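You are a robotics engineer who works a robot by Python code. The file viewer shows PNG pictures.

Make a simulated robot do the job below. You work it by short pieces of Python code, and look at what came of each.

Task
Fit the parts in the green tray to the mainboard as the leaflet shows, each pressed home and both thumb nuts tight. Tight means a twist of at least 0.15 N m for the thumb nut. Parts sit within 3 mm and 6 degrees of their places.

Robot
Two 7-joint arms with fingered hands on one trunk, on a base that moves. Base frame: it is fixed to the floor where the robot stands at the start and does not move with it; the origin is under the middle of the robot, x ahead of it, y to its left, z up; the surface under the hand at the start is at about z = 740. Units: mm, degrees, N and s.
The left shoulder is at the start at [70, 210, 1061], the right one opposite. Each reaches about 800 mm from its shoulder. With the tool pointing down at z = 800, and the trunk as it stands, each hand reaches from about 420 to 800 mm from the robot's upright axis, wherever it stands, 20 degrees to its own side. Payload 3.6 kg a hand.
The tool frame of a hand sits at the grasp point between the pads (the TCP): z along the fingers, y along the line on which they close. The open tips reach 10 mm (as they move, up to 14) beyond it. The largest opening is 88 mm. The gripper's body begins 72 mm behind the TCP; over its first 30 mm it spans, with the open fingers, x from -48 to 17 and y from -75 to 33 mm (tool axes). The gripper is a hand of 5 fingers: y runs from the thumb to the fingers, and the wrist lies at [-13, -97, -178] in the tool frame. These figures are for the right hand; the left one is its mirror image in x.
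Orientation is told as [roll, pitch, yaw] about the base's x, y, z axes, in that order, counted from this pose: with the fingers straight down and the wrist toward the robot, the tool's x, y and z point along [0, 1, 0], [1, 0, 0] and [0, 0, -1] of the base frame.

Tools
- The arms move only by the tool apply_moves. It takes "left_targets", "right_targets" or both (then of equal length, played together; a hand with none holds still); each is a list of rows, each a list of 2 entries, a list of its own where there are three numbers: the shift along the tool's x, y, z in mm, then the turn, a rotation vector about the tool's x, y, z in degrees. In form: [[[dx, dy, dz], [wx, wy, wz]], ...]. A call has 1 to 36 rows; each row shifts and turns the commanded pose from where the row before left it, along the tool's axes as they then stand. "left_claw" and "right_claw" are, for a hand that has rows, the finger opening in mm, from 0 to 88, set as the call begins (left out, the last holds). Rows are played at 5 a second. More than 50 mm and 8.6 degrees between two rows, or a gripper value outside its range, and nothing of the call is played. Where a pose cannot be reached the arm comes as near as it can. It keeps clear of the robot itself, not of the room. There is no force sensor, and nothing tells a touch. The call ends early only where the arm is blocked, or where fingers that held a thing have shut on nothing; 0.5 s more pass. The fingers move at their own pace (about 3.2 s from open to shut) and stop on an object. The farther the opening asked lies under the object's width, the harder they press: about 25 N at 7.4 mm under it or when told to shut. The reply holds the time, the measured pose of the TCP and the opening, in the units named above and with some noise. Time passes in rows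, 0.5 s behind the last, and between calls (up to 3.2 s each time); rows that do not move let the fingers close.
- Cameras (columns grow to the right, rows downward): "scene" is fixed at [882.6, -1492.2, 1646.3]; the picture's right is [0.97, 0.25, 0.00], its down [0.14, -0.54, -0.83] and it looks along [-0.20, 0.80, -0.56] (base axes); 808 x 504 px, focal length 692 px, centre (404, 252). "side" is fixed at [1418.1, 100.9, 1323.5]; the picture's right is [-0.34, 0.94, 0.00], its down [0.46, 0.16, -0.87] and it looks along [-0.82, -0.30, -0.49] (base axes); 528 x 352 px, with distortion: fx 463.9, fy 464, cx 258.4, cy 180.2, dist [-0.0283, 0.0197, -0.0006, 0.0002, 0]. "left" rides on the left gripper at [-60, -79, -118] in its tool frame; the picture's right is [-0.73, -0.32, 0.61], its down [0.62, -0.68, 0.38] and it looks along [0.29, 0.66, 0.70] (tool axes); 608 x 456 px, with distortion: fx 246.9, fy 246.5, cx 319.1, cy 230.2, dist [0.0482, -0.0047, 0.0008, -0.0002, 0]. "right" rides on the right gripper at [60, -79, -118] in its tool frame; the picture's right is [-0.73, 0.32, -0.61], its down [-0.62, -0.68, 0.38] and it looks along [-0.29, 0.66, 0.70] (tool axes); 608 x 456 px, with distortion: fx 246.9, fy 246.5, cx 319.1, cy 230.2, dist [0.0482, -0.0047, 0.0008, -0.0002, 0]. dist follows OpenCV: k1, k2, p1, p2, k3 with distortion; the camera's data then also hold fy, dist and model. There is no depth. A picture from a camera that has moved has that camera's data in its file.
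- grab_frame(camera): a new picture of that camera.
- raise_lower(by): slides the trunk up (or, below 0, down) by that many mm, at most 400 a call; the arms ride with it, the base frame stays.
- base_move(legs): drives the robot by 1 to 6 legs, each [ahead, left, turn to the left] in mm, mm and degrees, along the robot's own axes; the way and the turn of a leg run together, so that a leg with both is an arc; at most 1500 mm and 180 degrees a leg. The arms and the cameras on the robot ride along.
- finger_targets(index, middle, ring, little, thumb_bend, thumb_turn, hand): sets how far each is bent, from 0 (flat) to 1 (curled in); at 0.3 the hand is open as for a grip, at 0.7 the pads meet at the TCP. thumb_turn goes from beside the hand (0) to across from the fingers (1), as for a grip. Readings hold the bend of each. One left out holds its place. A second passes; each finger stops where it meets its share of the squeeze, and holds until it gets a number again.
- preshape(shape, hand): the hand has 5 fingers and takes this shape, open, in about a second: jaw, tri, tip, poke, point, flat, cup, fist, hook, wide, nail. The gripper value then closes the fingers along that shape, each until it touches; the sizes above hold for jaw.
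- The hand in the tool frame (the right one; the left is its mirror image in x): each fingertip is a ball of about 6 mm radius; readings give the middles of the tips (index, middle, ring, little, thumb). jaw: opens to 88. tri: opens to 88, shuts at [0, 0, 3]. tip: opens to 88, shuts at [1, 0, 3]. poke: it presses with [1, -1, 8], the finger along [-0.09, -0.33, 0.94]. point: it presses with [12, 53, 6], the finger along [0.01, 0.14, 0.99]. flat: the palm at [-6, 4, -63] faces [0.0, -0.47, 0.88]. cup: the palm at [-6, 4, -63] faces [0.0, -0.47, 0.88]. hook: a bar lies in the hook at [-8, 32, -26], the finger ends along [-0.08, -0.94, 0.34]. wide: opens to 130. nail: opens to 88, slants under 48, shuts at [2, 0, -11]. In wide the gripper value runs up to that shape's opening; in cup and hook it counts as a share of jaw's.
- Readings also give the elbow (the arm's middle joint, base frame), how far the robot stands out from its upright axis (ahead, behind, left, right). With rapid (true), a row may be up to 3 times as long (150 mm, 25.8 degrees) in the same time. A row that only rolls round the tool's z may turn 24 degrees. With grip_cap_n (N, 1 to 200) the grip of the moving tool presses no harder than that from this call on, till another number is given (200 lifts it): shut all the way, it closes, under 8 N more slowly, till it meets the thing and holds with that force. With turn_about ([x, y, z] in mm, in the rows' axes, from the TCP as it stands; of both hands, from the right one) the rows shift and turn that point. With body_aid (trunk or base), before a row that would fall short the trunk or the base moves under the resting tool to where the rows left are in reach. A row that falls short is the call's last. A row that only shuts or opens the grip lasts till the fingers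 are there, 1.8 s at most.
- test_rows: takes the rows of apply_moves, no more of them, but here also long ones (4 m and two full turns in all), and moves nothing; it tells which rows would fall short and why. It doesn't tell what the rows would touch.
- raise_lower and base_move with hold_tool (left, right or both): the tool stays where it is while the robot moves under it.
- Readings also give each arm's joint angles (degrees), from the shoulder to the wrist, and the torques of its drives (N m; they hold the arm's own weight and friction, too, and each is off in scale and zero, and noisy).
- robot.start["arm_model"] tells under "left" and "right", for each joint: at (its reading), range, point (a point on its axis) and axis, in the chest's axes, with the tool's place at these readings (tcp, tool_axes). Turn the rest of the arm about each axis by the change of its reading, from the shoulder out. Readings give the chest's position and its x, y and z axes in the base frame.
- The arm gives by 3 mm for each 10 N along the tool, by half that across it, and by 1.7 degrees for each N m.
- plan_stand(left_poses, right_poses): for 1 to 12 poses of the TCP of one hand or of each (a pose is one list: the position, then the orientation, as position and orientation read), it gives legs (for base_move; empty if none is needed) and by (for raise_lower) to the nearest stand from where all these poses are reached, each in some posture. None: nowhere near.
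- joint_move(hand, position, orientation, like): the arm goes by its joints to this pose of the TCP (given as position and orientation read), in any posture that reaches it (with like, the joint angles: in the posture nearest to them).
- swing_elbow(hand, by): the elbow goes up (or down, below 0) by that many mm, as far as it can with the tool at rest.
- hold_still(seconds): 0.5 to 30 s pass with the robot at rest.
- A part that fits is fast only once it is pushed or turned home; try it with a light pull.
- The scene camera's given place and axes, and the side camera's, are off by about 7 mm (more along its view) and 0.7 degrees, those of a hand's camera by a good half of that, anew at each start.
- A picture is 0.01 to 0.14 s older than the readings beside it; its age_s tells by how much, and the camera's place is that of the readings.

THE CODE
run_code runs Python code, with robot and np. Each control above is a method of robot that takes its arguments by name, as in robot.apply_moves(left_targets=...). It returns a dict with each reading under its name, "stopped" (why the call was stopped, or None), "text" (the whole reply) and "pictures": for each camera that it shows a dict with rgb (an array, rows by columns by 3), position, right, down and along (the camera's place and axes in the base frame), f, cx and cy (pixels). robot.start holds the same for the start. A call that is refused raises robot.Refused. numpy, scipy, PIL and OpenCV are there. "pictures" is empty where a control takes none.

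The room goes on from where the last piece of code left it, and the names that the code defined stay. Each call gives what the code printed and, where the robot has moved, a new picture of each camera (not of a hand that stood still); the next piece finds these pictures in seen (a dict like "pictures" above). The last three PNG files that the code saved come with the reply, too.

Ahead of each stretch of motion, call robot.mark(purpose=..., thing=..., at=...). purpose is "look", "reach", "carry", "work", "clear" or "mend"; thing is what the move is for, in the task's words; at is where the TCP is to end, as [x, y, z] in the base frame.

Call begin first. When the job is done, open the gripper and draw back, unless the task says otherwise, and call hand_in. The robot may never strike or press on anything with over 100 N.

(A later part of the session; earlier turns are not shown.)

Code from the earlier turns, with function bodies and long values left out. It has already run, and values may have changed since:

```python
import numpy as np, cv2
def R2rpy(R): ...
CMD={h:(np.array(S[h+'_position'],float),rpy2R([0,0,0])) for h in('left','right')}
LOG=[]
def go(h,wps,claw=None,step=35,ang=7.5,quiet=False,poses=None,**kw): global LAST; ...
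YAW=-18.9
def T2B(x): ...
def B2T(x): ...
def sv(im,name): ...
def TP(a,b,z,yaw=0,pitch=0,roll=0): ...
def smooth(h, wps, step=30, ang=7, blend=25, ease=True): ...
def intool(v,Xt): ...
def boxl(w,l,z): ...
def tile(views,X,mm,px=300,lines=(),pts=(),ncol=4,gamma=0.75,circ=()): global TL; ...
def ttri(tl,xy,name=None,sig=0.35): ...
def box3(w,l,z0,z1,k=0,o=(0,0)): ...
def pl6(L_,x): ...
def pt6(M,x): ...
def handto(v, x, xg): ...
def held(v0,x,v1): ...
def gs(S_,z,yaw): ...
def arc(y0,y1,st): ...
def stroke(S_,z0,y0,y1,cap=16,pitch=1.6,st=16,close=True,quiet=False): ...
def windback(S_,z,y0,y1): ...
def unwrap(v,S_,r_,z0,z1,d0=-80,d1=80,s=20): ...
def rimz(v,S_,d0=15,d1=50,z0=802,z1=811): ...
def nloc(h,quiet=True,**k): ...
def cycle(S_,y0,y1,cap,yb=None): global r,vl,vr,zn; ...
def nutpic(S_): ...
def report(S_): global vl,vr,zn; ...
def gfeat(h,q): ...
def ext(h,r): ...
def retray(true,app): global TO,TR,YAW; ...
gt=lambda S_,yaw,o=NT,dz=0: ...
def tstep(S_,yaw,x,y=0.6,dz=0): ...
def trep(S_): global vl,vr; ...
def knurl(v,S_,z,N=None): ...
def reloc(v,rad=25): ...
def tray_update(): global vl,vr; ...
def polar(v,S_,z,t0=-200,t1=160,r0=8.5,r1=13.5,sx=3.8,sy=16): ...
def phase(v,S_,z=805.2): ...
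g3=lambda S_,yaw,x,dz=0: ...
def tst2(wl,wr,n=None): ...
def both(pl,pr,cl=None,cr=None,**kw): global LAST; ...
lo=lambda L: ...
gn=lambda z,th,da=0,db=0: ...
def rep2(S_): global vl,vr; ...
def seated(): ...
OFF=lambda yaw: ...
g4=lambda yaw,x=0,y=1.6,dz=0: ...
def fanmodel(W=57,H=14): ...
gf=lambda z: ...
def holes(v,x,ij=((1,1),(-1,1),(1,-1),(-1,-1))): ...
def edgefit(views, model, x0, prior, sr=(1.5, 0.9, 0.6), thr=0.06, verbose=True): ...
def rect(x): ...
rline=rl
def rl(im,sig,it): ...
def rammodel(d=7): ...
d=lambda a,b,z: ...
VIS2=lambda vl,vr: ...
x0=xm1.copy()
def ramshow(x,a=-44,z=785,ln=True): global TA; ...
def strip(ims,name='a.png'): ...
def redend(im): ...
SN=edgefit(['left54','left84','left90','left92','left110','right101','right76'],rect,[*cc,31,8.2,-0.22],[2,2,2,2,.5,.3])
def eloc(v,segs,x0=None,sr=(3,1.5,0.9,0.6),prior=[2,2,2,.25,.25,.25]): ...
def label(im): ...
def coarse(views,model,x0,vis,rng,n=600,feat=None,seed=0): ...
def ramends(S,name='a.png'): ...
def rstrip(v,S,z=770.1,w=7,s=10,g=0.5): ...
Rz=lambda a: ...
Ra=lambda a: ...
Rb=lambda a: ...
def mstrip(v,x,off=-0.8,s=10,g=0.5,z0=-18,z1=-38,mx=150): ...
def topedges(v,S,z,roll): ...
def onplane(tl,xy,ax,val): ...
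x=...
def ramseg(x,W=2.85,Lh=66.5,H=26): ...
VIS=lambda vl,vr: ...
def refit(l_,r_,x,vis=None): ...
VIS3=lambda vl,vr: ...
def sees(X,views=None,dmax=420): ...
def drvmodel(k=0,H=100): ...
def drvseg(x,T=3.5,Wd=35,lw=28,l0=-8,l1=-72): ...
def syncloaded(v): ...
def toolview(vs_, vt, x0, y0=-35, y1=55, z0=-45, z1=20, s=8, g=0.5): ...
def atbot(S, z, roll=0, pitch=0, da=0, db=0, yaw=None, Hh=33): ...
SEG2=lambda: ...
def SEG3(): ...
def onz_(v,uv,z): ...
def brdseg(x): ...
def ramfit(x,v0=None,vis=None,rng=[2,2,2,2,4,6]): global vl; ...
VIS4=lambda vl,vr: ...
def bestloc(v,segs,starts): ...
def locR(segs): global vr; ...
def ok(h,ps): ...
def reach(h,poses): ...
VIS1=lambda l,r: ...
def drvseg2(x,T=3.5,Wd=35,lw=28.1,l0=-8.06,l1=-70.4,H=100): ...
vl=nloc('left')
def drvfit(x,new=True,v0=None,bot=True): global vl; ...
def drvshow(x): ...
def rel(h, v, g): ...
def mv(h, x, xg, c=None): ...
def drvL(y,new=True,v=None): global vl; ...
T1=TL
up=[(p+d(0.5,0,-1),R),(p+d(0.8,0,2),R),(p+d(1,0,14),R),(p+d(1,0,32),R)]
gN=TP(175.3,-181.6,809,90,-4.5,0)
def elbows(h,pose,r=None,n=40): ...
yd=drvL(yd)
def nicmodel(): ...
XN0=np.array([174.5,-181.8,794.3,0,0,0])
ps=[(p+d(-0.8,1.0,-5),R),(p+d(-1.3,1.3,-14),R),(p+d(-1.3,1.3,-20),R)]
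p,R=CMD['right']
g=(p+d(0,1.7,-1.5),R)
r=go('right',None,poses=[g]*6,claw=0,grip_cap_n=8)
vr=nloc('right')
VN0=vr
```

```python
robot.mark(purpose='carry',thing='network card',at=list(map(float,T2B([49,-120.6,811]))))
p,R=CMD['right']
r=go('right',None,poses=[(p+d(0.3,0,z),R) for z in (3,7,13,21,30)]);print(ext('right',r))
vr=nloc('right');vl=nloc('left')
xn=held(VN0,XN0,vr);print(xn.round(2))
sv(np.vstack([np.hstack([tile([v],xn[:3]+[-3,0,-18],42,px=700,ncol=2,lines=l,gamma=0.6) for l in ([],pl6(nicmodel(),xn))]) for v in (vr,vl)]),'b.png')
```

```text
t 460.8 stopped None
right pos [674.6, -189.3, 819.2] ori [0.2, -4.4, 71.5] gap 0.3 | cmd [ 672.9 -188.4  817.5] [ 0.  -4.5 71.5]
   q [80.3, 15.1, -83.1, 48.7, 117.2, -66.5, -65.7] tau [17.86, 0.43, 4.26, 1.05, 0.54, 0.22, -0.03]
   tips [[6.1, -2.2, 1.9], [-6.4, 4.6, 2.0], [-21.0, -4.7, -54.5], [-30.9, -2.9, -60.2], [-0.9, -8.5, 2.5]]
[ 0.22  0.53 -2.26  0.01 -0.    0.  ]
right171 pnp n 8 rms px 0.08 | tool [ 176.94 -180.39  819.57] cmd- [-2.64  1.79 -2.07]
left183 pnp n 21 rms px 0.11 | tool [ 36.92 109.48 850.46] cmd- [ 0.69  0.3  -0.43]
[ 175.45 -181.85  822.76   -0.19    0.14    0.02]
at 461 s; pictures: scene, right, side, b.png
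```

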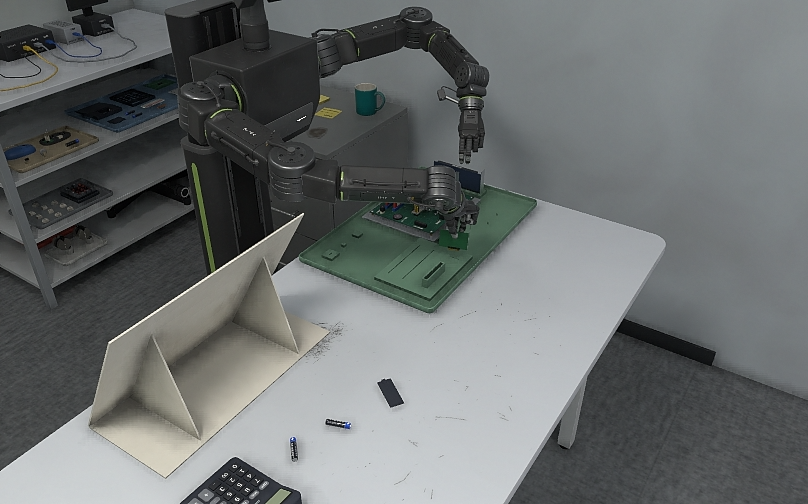

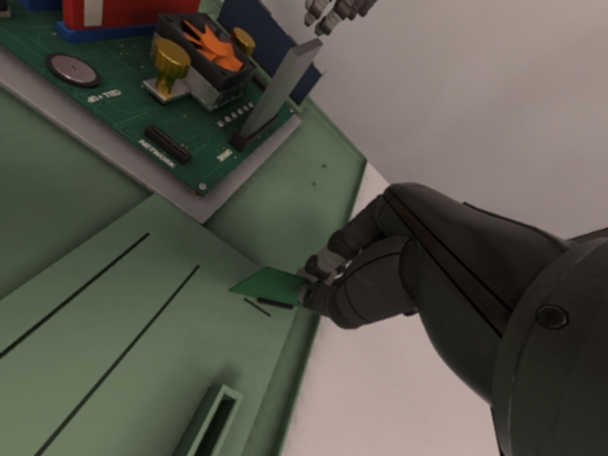

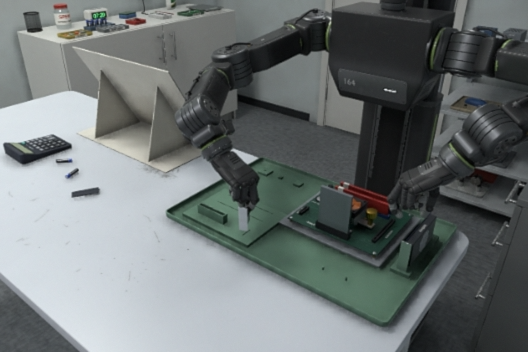

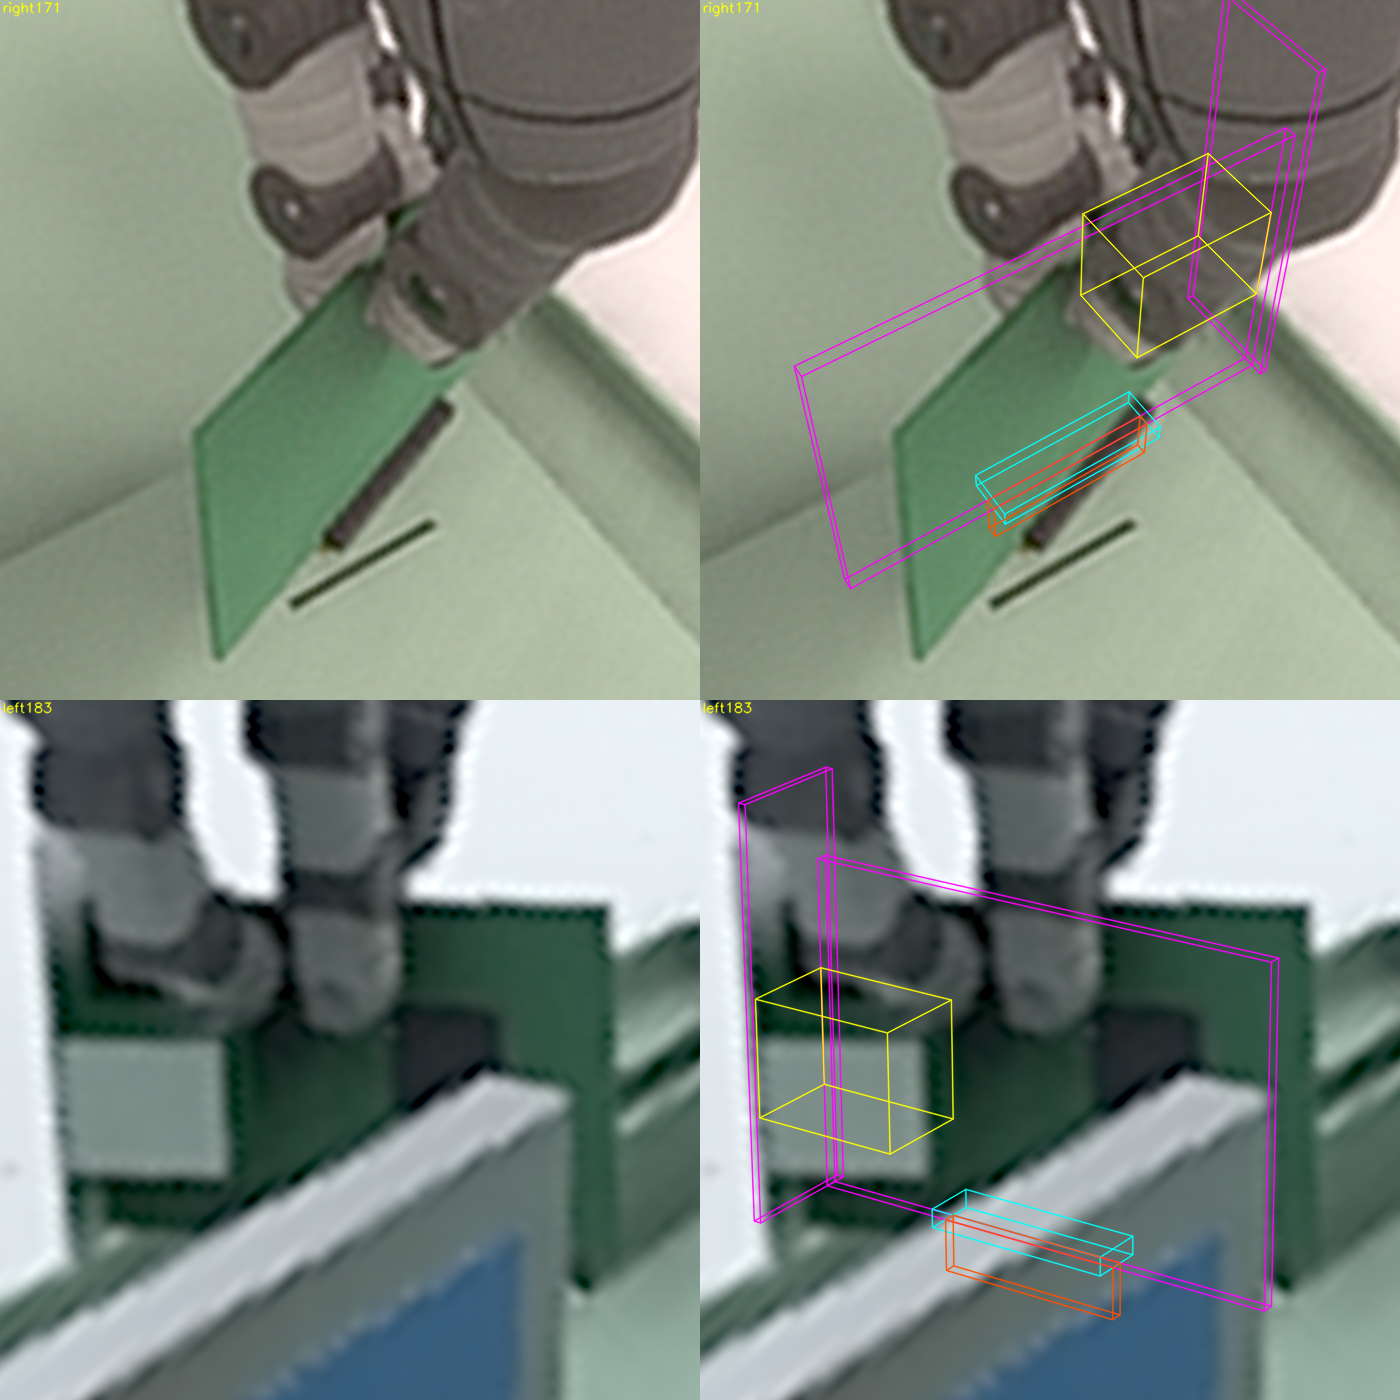

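```python
for h,c,r in LOG[-4:]: print(r['t'],r['right_bend'],r['right_finger_gap'])
r=robot.grab_frame(camera='right');print(r['t'],r['right_bend'],r['right_fingertips'])
NP=dict(a0=-34.0,H=44.0,s0=-13.3,s1=14.3,sw=3.7,sh=2.0)
def nicseg(x,**k):
    P=dict(NP);P.update(k);a0,H,s0,s1,sw,sh=[P[n] for n in('a0','H','s0','s1','sw','sh')];t=0.8
    S=[((a0,t,0),(-12,t,0)),((a0,t,-1),(a0,t,-H+1)),((a0,-t,-H),(s0-3,-t,-H)),   #0 top(far side) 1 near edge 2 bottom edge
       ((s0,-sw,-H),(s1,-sw,-H)),((s0,-1.7,-H+sh),(s1,-1.7,-H+sh)),((s1,-1.7,-H+sh),(s1,-sw,-H+sh)),((s0,-1.7,-H),(s0,-sw,-H)), #3..6 right strip
       ((a0,-t,0),(-14,-t,0)),((a0,-t,-1),(a0,-t,-H+1)),((a0,t,-H),(s0-3,t,-H)),  #7..9 seen from the left
       ((-9.1,3.6,-11.6),(-22.1,3.6,-11.6)),((-22.1,3.6,-11.6),(-22.1,3.6,-24.8)),((-9.1,3.6,-11.6),(-9.1,3.6,-24.8)),((-9.1,3.6,-24.8),(-22.1,3.6,-24.8)), #10..13 chip
       ((11.1,13.6,-14.3),(31,13.6,-14.3)),((11.1,13.6,-14.3),(11.1,13.6,-30.3)),((11.1,13.6,-30.3),(31,13.6,-30.3)),((32.1,14.5,5),(32.1,14.5,-42))] #14..16 socket 17 bracket
    return [tuple(pt6(s,x[:6])) for s in S]
T1=None
im=tile([vr,vl],xn[:3]+[-3,0,-18],42,px=700,ncol=2,gamma=0.6);T1=TL
A=ttri(T1,[(196,434),(700+608,208)]);B=ttri(T1,[(218,661),(700+590,592)])
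x0=np.array([175.5,-183,823,0,0,28.])
gf=lambda im:np.log(im[...,1].clip(0,255)+5)*0.0+np.log(im[...,0].clip(0,255)+5)
x=coarse([vr,vl],nicseg,x0,{vr:[0,1,2,3,4],vl:[7,8,14,15,16,17]},[3,3,2,8,4,6],feat=gf)
xn=edgefit2([vr,vl],nicseg,x,[1,1,1,2,2,2],vis={vr:[0,1,2,3,4,5,6],vl:[7,8,14,15,16,17]},sr=(1.5,0.9,0.6))
sv(tile([vr,vl],xn[:3]+[-3,0,-18],42,px=800,ncol=2,lines=[(np.array(s),0) for s in nicseg(xn)],gamma=0.6),'b.png')
```

```text
456.5 [0.63, 0.63, 0.95, 0.96, 0.63, 1.0] 15.2
457.4 [0.63, 0.63, 0.95, 0.96, 0.63, 1.0] 15.5
459.1 [0.7, 0.71, 0.98, 0.99, 0.68, 1.0] 0.3
460.8 [0.71, 0.71, 1.0, 1.0, 0.67, 1.0] 0.3
Traceback (most recent call last):
  File "code273", line 2, in <module>
    r=robot.grab_frame(camera='right');print(r['t'],r['right_bend'],r['right_fingertips'])
                                             ~^^^^^
KeyError: 't'
at 461 s; pictures: none, as the robot has not moved
```

```python
NP=dict(a0=-34.0,H=44.0,s0=-13.3,s1=14.3,sw=3.7,sh=2.0)
def nicseg(x,**k):
    P=dict(NP);P.update(k);a0,H,s0,s1,sw,sh=[P[n] for n in('a0','H','s0','s1','sw','sh')];t=0.8
    S=[((a0,t,0),(-12,t,0)),((a0,t,-1),(a0,t,-H+1)),((a0,-t,-H),(s0-3,-t,-H)),   #0 top(far side) 1 near edge 2 bottom edge
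       ((s0,-sw,-H),(s1,-sw,-H)),((s0,-1.7,-H+sh),(s1,-1.7,-H+sh)),((s1,-1.7,-H+sh),(s1,-sw,-H+sh)),((s0,-1.7,-H),(s0,-sw,-H)), #3..6 right strip
       ((a0,-t,0),(-14,-t,0)),((a0,-t,-1),(a0,-t,-H+1)),((a0,t,-H),(s0-3,t,-H)),  #7..9 seen from the left
       ((-9.1,3.6,-11.6),(-22.1,3.6,-11.6)),((-22.1,3.6,-11.6),(-22.1,3.6,-24.8)),((-9.1,3.6,-11.6),(-9.1,3.6,-24.8)),((-9.1,3.6,-24.8),(-22.1,3.6,-24.8)), #10..13 chip
       ((11.1,13.6,-14.3),(31,13.6,-14.3)),((11.1,13.6,-14.3),(11.1,13.6,-30.3)),((11.1,13.6,-30.3),(31,13.6,-30.3)),((32.1,14.5,5),(32.1,14.5,-42))] #14..16 socket 17 bracket
    return [tuple(pt6(s,x[:6])) for s in S]
im=tile([vr,vl],xn[:3]+[-3,0,-18],42,px=700,ncol=2,gamma=0.6);T1=TL
A=ttri(T1,[(196,434),(700+608,208)]);B=ttri(T1,[(218,661),(700+590,592)])
x0=np.array([175.5,-183,823,0,0,28.])
gf=lambda im:np.log(im[...,0].clip(0,255)+5)
x=coarse([vr,vl],nicseg,x0,{vr:[0,1,2,3,4],vl:[7,8,14,15,16,17]},[3,3,2,8,4,6],feat=gf)
xn=edgefit2([vr,vl],nicseg,x,[1,1,1,2,2,2],vis={vr:[0,1,2,3,4,5,6],vl:[7,8,14,15,16,17]},sr=(1.5,0.9,0.6))
sv(tile([vr,vl],xn[:3]+[-3,0,-18],42,px=800,ncol=2,lines=[(np.array(s),0) for s in nicseg(xn)],gamma=0.6),'b.png')
```

```text
None [ 145.41 -195.41  824.4 ] [[-0.4, -0.0], [-0.1, 0.0]]
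None [ 144.83 -194.14  774.96] [[0.9, 0.1], [0.3, -0.2]]
coarse -9.33 [ 176.24 -183.07  823.01    0.4     2.66   22.84]
edgefit [ 176.69 -183.4   823.37    0.28    2.6    22.14] n 101 med px 0.19
  sd [0.11 0.1  0.13 0.12 0.18 0.18]
at 461 s; pictures: b.png
```

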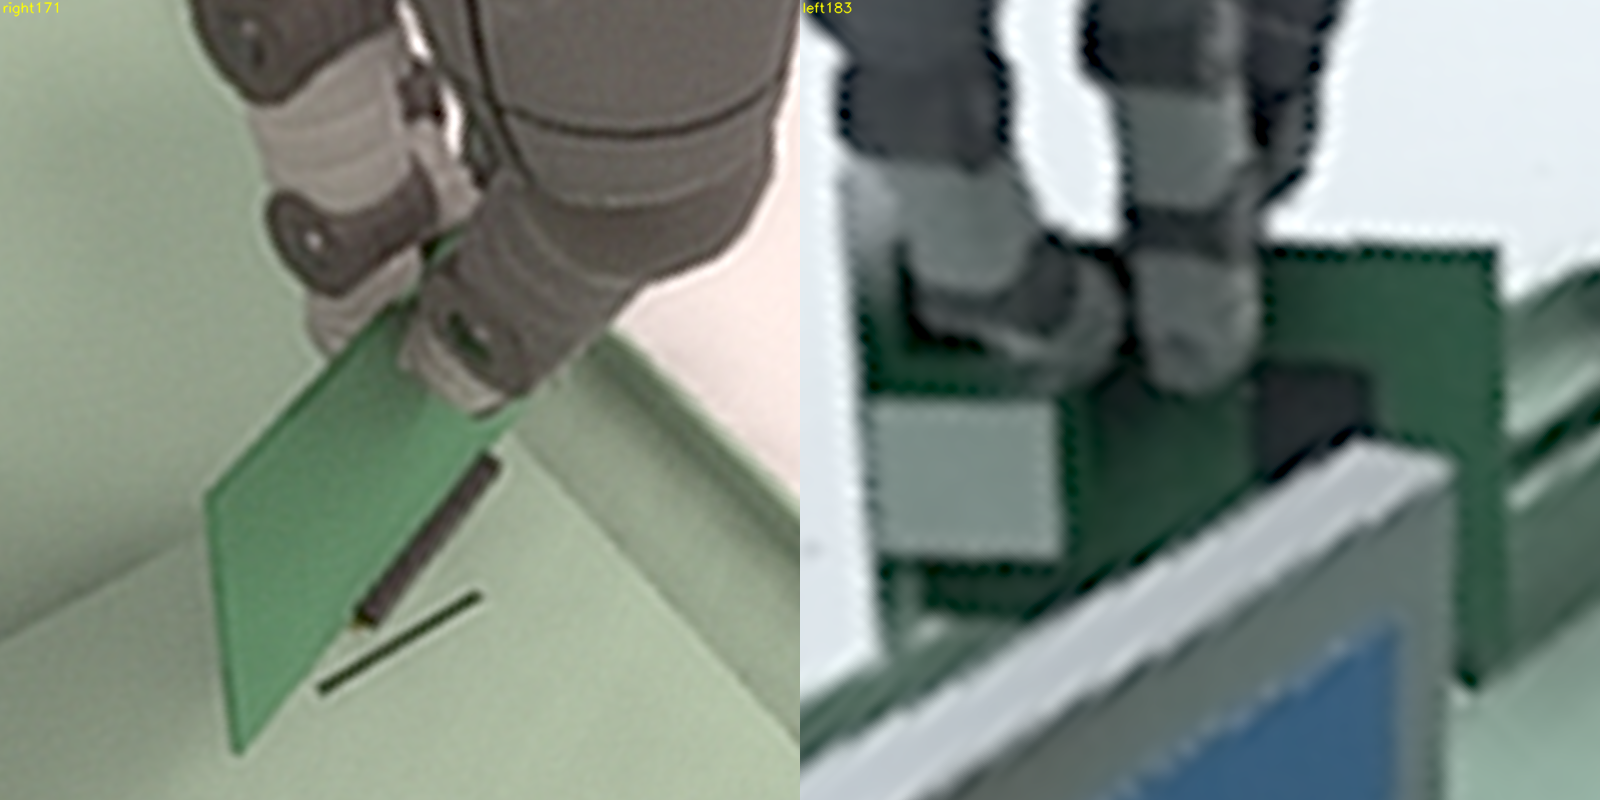

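```python
r=robot.hold_still(seconds=1.0);LAST=r;print(r['right_fingertips'],r['right_bend'],r['right_finger_gap'])
VR=[0,1,2,3,4,5,6]
vr=nloc('right');vl=nloc('left')
xn=edgefit2([vr,vl],nicseg,xn,[1,1,1,2,2,2],vis={vr:VR,vl:[7,8,14,15,16,17]},sr=(2,1.5,0.9,0.6))
sv(tile([vr,vl],xn[:3]+[-3,0,-18],42,px=800,ncol=2,lines=pl6(nicmodel(),xn),gamma=0.6),'b.png')
```

```text
[[7.1, -0.6, 1.7], [-6.7, 6.0, 2.4], [-21.1, -3.7, -54.6], [-30.9, -2.9, -60.2], [-0.9, -8.5, 2.5]] [0.71, 0.71, 1.0, 1.0, 0.67, 1.0] 0.3
right172 pnp n 10 rms px 0.14 | tool [ 176.88 -180.15  819.39] cmd- [-2.58  1.55 -1.89]
left184 pnp n 19 rms px 0.11 | tool [ 36.92 109.5  850.45] cmd- [ 0.68  0.28 -0.42]
edgefit [ 176.27 -182.89  823.13    0.69    3.01   22.25] n 98 med px 0.22
  sd [0.1  0.11 0.15 0.11 0.17 0.18]
at 462 s; pictures: scene, side, b.png
```

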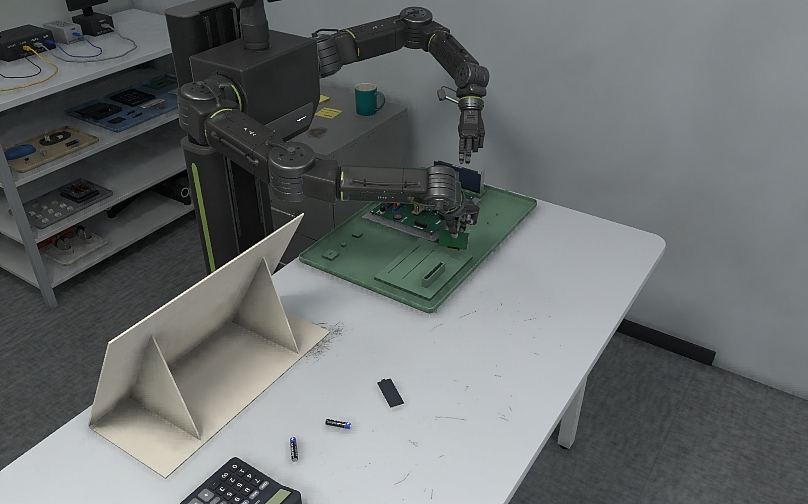

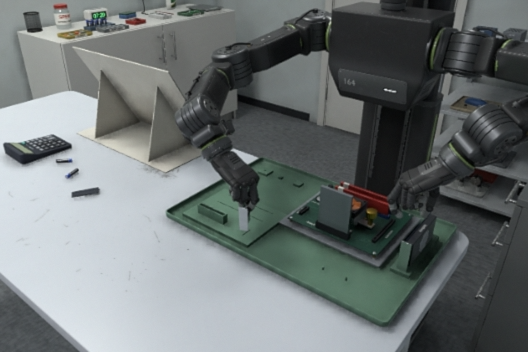

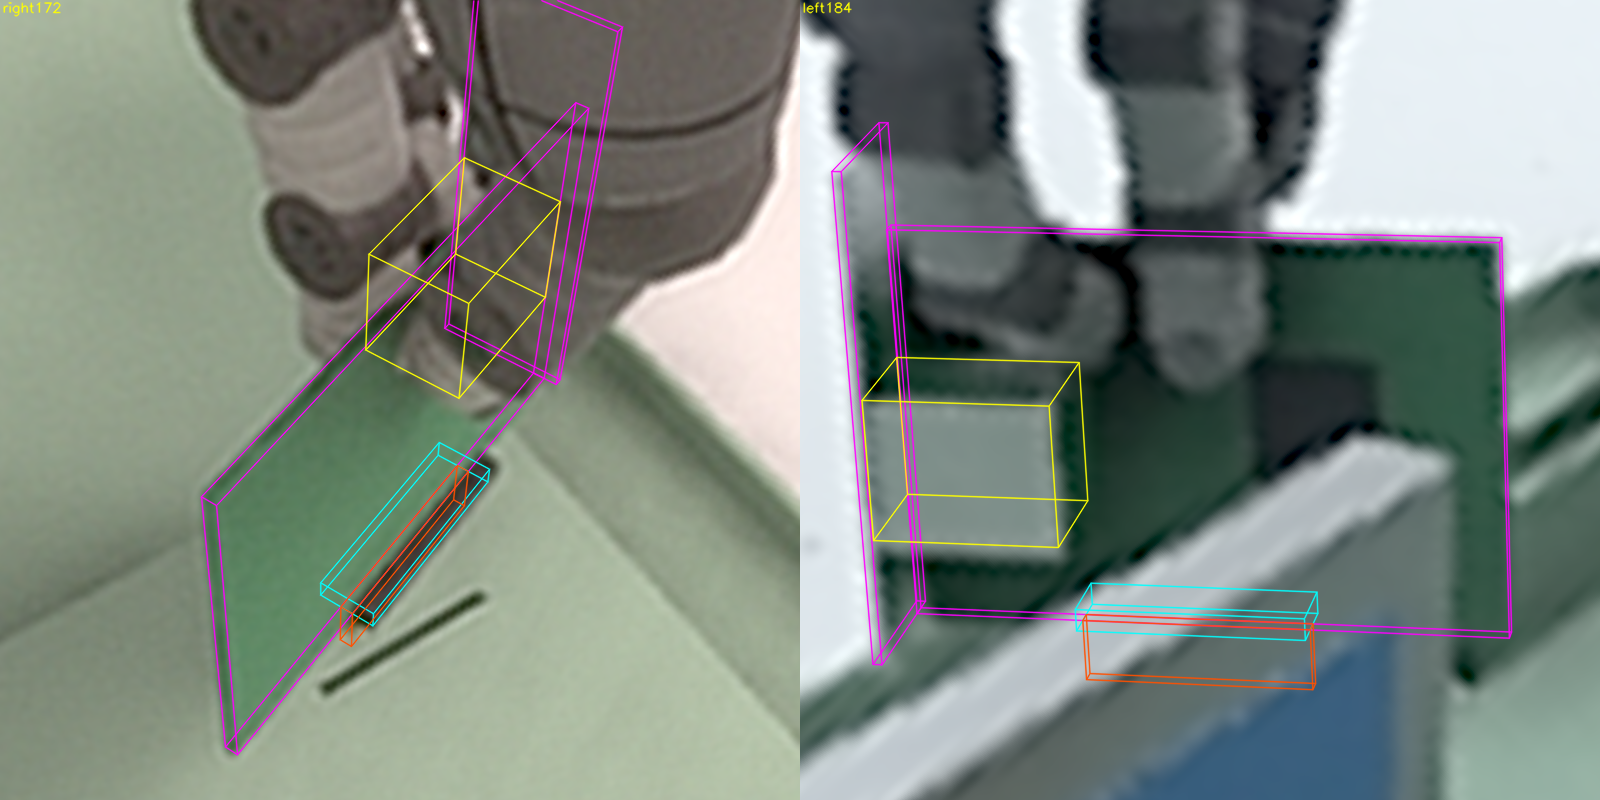

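```python
vs=['right163','right164','right168','right169','right141','right112','left103','left94','left33']
def m(y): return nicseg(y[:6],a0=y[6],H=y[7],s0=-y[8],s1=y[8],sw=y[9],sh=y[10])
im=tile(['right171','right172'],[175,-182,750],20,px=600,ncol=2,gamma=0.6,lines=[(boxl(26,2.4,750)+[175,-181.8,0],2)]);T2=TL
im2=tile(['right163','right168','right141','left103'],[175,-182,752],19,px=600,ncol=2,gamma=0.6);T3=TL
sv(im,'a.png');sv(im2,'b.png')
```

```text
at 462 s; pictures: a.png, b.png
```

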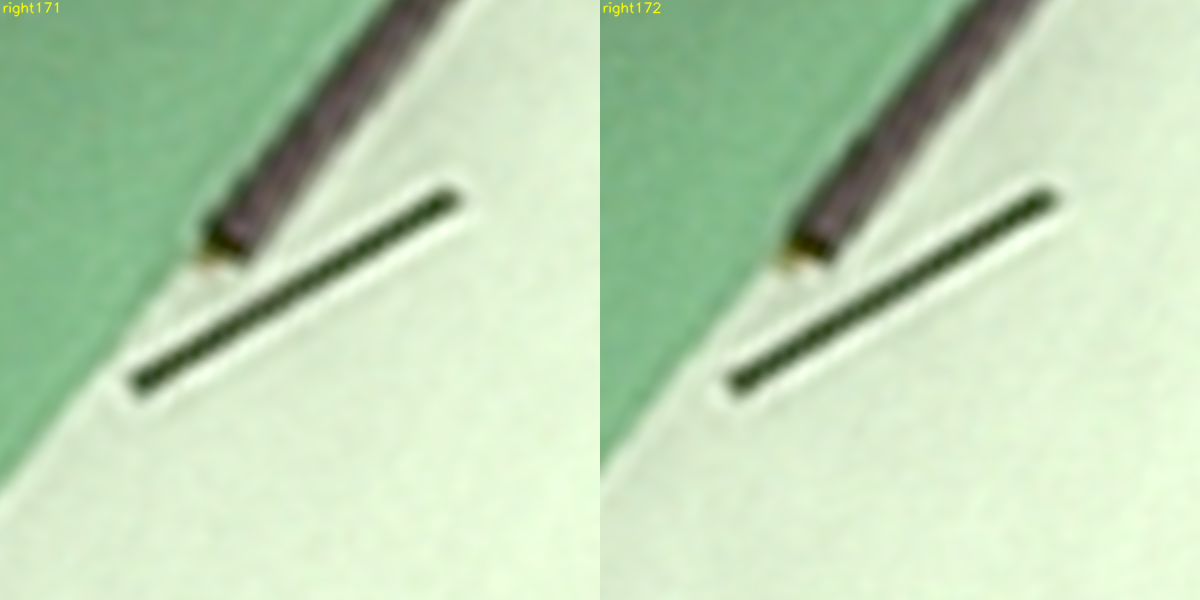

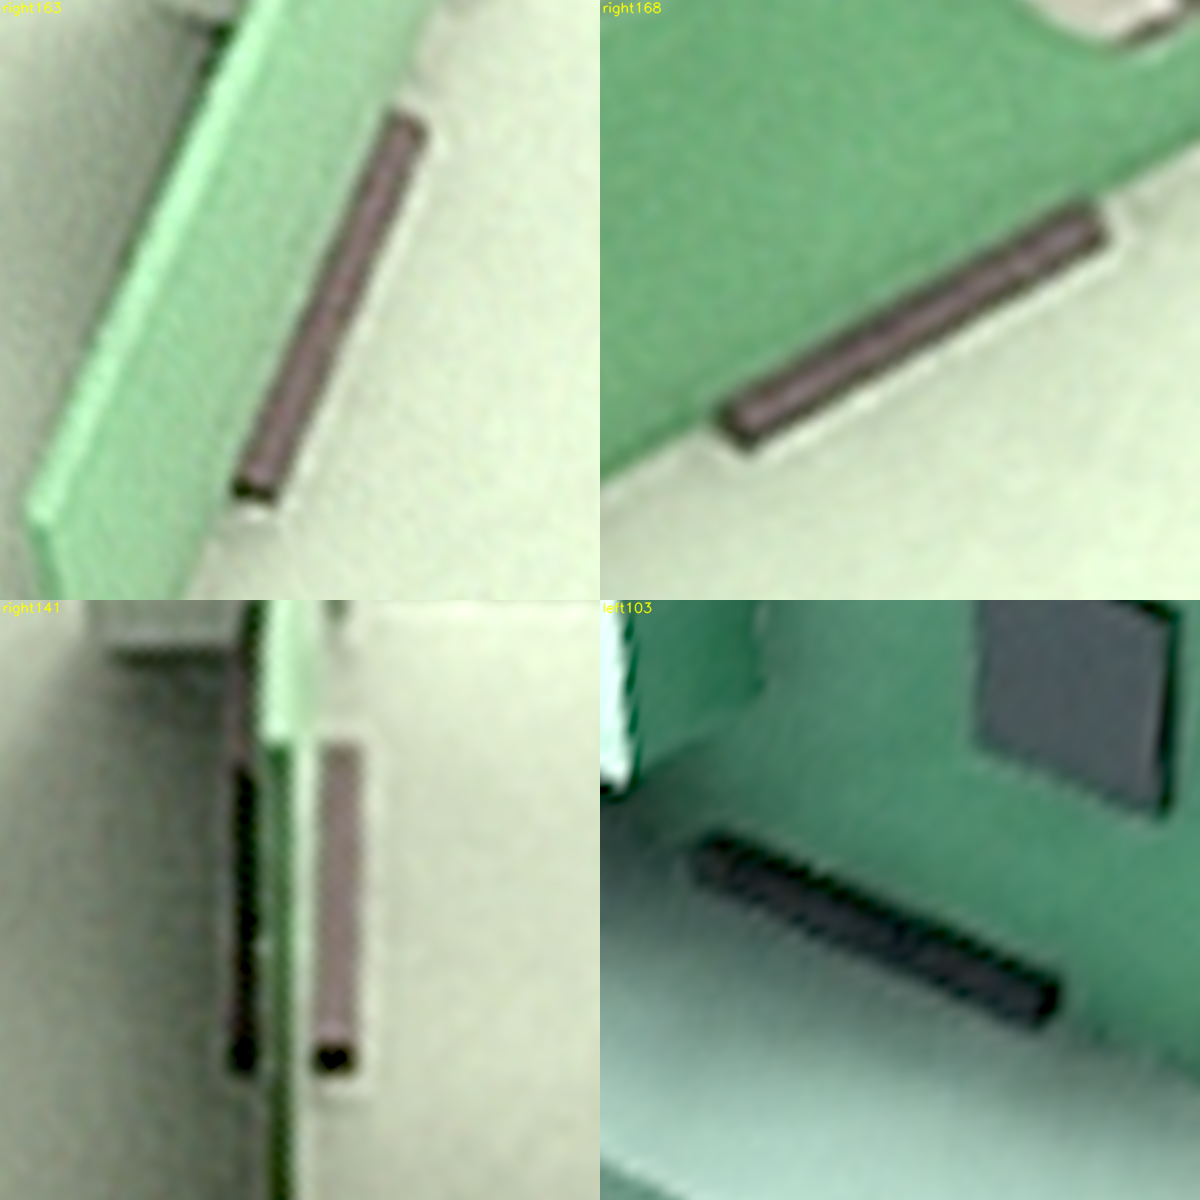

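```python
for xy in [(134,387),(456,196),(729,387),(1052,196)]: print('slit',onplane(T2,xy,2,750))
print('168 strip: outer bottom near/far',onplane(T3,(748,455),2,750),onplane(T3,(1110,238),2,750),' inner top near/far',onplane(T3,(714,408),2,752),onplane(T3,(1087,196),2,752))
print('163 strip: outer bottom near/far',onplane(T3,(276,505),2,750),onplane(T3,(430,140),2,750),' inner top near/far',onplane(T3,(233,482),2,752),onplane(T3,(394,108),2,752))
print('141 strip: outer bottom near',onplane(T3,(357,1076),2,750),onplane(T3,(226,1076),2,750),' top near/far',onplane(T3,(313,1042),2,752),onplane(T3,(318,742),2,752),onplane(T3,(362,742),2,752))
print('103 strip: outer bottom near/far',onplane(T3,(1040,1032),2,750),onplane(T3,(692,880),2,750))
for v in ['right168','right169']:
    y=edgefit2([v],m,np.r_[175,-181.5,794.3,0,0,0,-34.5,44,13.6,3.9,2],[1,1,0.01,1,0.01,1,1,0.01,1,1,0.01],vis={v:VR},sr=(1.5,0.9,0.6))
```

```text
slit [ 162.3 -181.2  750. ]
slit [ 188.3 -181.4  750. ]
slit [ 162. -181.  750.]
slit [ 188.1 -181.2  750. ]
168 strip: outer bottom near/far [ 161.5 -185.1  750. ] [ 189.6 -184.6  750. ]  inner top near/far [ 161.  -182.1  752. ] [ 189.4 -182.2  752. ]
163 strip: outer bottom near/far [ 162.2 -185.3  750. ] [ 189.7 -185.4  750. ]  inner top near/far [ 161.9 -182.6  752. ] [ 190.1 -182.7  752. ]
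141 strip: outer bottom near [ 161.7 -185.8  750. ] [ 161.5 -177.8  750. ]  top near/far [ 162.6 -183.1  752. ] [ 190.3 -182.8  752. ] [ 190.4 -185.8  752. ]
103 strip: outer bottom near/far [ 160.9 -178.2  750. ] [ 188.9 -177.9  750. ]
edgefit [ 175.05 -180.66  794.3     0.41    0.      0.3   -34.79   44.     14.1
    4.8     2.  ] n 49 med px 0.12
  sd [0.11 0.14 0.01 0.23 0.01 0.31 0.14 0.01 0.11 0.11 0.01]
edgefit [ 174.46 -180.19  794.3     0.07    0.      0.28  -33.9    44.     13.09
    4.79    2.  ] n 48 med px 0.09
  sd [0.11 0.16 0.01 0.26 0.01 0.32 0.12 0.01 0.11 0.11 0.01]
at 462 s; pictures: none, as the robot has not moved
```

```python
def nicseg(x):
    a0,H,s0,s1,sw,t=-35,44,-14,14,4.0,0.8
    S=[((a0,t,0),(-12,t,0)),((a0,t,-1),(a0,t,-H+1)),((a0,-t,-H),(s0-3,-t,-H)),
       ((s0,-sw,-45),(s1,-sw,-45)),((s0,-1.3,-43),(s1,-1.3,-43)),((s1,-1.3,-43),(s1,-sw,-43)),((s0,-1.3,-45),(s0,-sw,-45)),
       ((a0,-t,0),(-14,-t,0)),((a0,-t,-1),(a0,-t,-25)),((a0,t,-H),(s0-3,t,-H)),
       ((-9.8,3.6,-12.3),(-22.8,3.6,-12.3)),((-22.8,3.6,-12.3),(-22.8,3.6,-25.7)),((-9.8,3.6,-12.3),(-9.8,3.6,-25.7)),((-9.8,3.6,-25.7),(-22.8,3.6,-25.7)),
       ((10.4,13.6,-15),(30.5,13.6,-15)),((10.4,13.6,-15),(10.4,13.6,-31)),((10.4,13.6,-31),(30.5,13.6,-31)),((31.4,14.5,5),(31.4,14.5,-42))]
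    return [tuple(pt6(s,x[:6])) for s in S]
def nicmodel(): return box3(65.4,1.6,-44,0,0,o=(-2.3,0))+box3(1,17,-44,10,0,o=(30.9,5.9))+box3(28,8,-45,-43,1)+box3(20,13,-31,-15,2,o=(20.4,7.3))+box3(25.2,1.6,-51.5,-45,3)
xn=edgefit2([vr,vl],nicseg,xn+[0.7,0.3,0.7,0,0,0],[1,1,1,2,2,2],vis={vr:VR,vl:[7,8,14,15,16,17]},sr=(1.5,0.9,0.6))
sv(tile([vr,vl],xn[:3]+[-3,0,-18],42,px=800,ncol=2,lines=pl6(nicmodel(),xn),gamma=0.6),'b.png')
g=handto(vr,xn,atbot(SN,827,Hh=51.5));print(B2T(g[0]),R2rpy(g[1])-[0,0,YAW])
g=(g[0]+d(-1.5,1,-1),g[1])
p,R=CMD['right'];VN1=vr;xn1=xn.copy()
ps=smooth('right',[(g[0]+d(22,-12,12),g[1]),g],step=20,blend=15)
ok('right',ps);print(len(ps))
r=go('right',None,poses=ps);print(B2T(r['right_elbow']))
vr=nloc('right');vl=nloc('left')
xn=held(VN1,xn1,vr);print(xn.round(2))
sv(np.vstack([tile([vr,vl],xn[:3]+[-3,0,-28],42,px=700,ncol=2,lines=l,gamma=0.6) for l in ([],pl6(nicmodel(),xn)+[rline(SN,2)])]),'a.png')
```

```text
edgefit [ 176.8  -182.73  823.91    1.05    2.98   23.14] n 95 med px 0.22
  sd [0.11 0.11 0.16 0.12 0.19 0.17]
[  49.5  -118.38  822.5 ] [-2.87 -4.47 66.89]
9
t 464.0 stopped None
right pos [574.6, -91.0, 823.4] ori [-2.7, -4.4, 48.6] gap 0.3 | cmd [572.6 -90.2 821.5] [-2.9 -4.5 48.4]
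   q [92.5, 27.6, -104.3, 104.2, 74.9, -36.7, 16.6] tau [13.49, 0.47, 5.76, 0.58, -0.05, 0.6, -0.02]
   tips [[7.1, -0.6, 1.7], [-7.3, 4.8, 1.7], [-21.1, -3.7, -54.6], [-30.9, -2.9, -60.2], [-0.6, -8.6, 2.1]]
[ -86.47 -489.52 1061.3 ]
right173 pnp n 14 rms px 0.05 | tool [  49.14 -119.09  823.42] cmd- [-1.14  1.71 -1.92]
left185 pnp n 21 rms px 0.11 | tool [ 36.94 109.43 850.43] cmd- [ 0.66  0.35 -0.4 ]
[  47.83 -121.33  827.93   -0.11    0.22    0.  ]
at 464 s; pictures: scene, right, side, b.png, a.png
```

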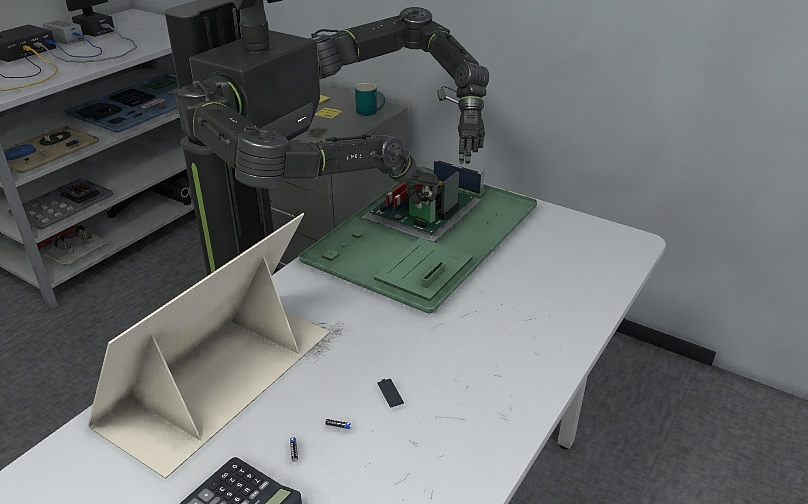

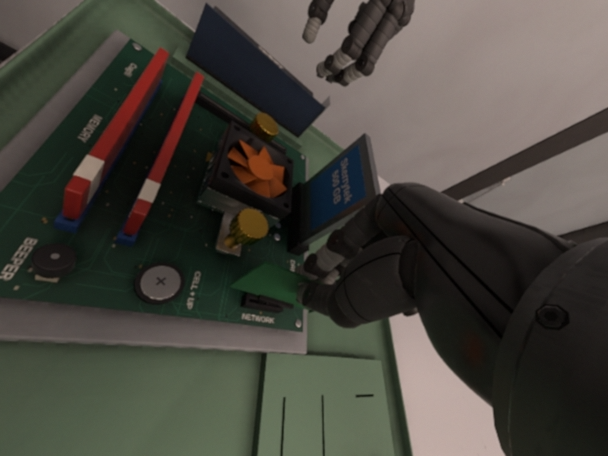

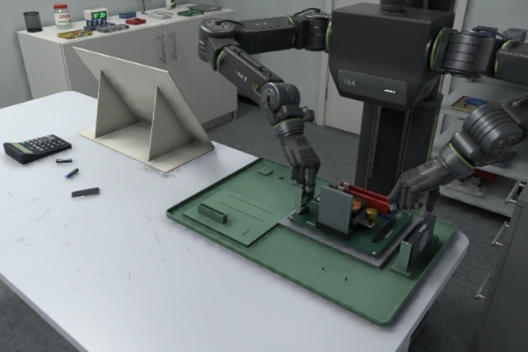

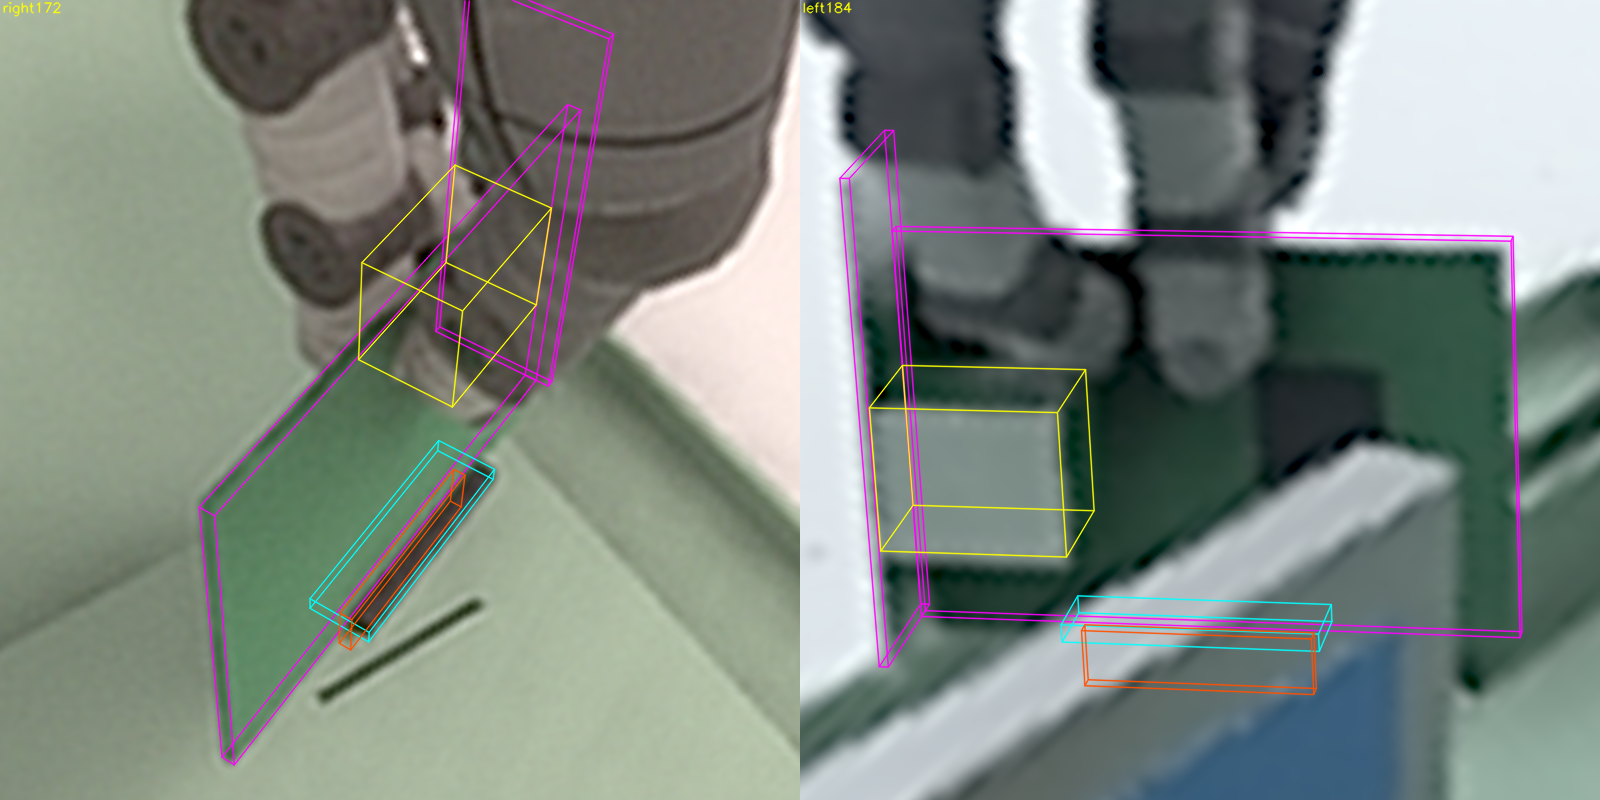

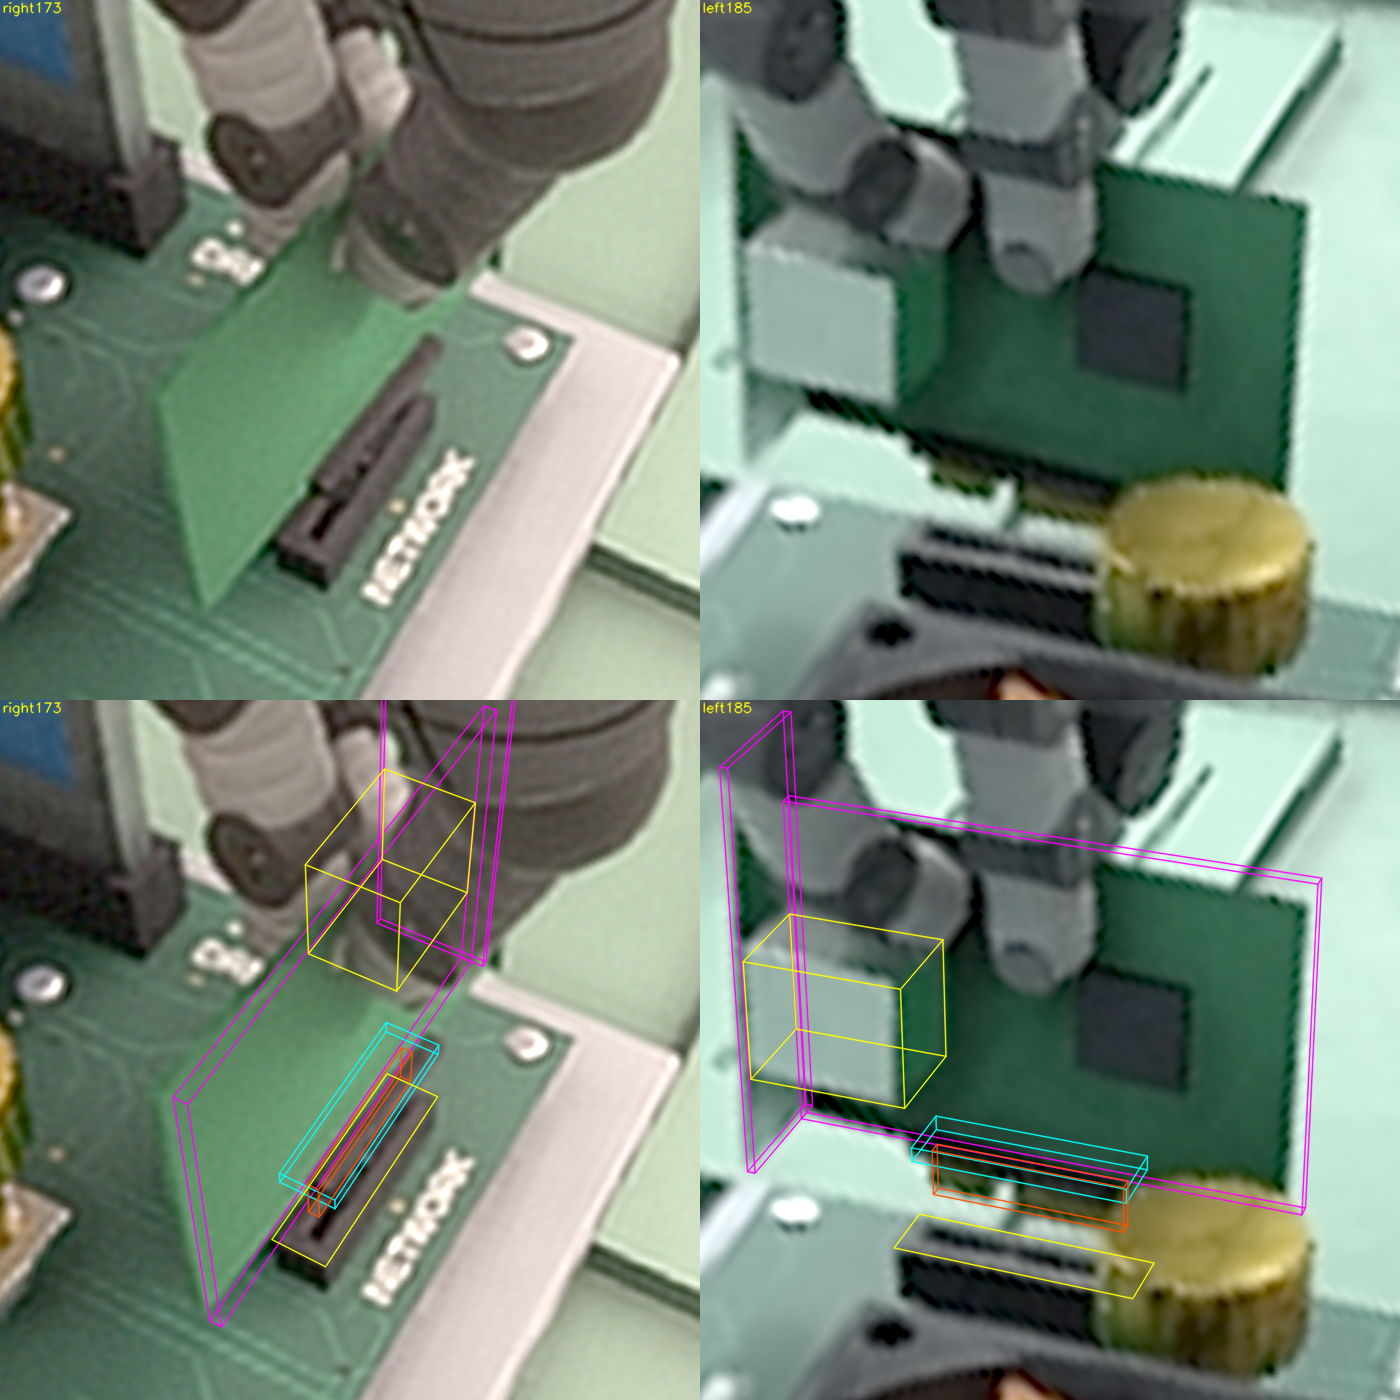

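```python
VLN=[7,8,10,11,12,13,14,15,16,17]
gf2=lambda im:np.log(im[...,1].clip(0,255)+10)-np.log(im[...,2].clip(0,255)+10)+0.3*np.log(im[...,0].clip(0,255)+5)
def nicfit(x,new=True,v0=None,vr_=None,co=True):
    global vr,vl
    if new: vr=nloc('right');vl=nloc('left')
    if v0:x=held(v0,x,vr);print('pred',x.round(2),'bottom',pt6([0,0,-51.5],x).round(2))
    vis={vr:vr_ or [0,1,2,4],vl:VLN}
    if co:x=coarse([vr,vl],nicseg,x,vis,[2,2,2,3,2,3],feat=gf2)
    x=edgefit2([vr,vl],nicseg,x,[1,1,1,2,2,2],vis=vis,sr=(1.5,0.9,0.6))
    print('bottom',pt6([[0,0,-51.5],[12.6,0,-51.5],[-12.6,0,-51.5]],x).round(2).tolist(),'slot',SN[:2])
    return x
def nicshow(x):
    sv(tile([vr,vl],x[:3]+[-3,0,-28],42,px=800,ncol=2,lines=pl6(nicmodel(),x)+[rline(SN,2)]+[(np.array(s),1) for s in nicseg(x)[10:14]],gamma=0.6),'a.png')
    sv(np.vstack([tile([vr,vl],[48.2,-120.6,773],19,px=700,ncol=2,lines=l,gamma=0.5) for l in ([],pl6(nicmodel()[12:18]+nicmodel()[24:],x)+[rline(SN,2)])]),'b.png')
xn=nicfit(xn,new=False);nicshow(xn)
```

```text
coarse -2.37 [  48.   -121.02  827.55    0.24   -1.47   -3.6 ]
edgefit [  47.67 -121.37  827.79    0.84   -2.03   -3.28] n 93 med px 0.52
  sd [0.12 0.16 0.14 0.23 0.29 0.23]
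bottom [[49.54, -120.72, 776.32], [62.11, -121.44, 776.77], [36.97, -120.0, 775.88]] slot [  48.16 -120.62]
at 464 s; pictures: a.png, b.png
```

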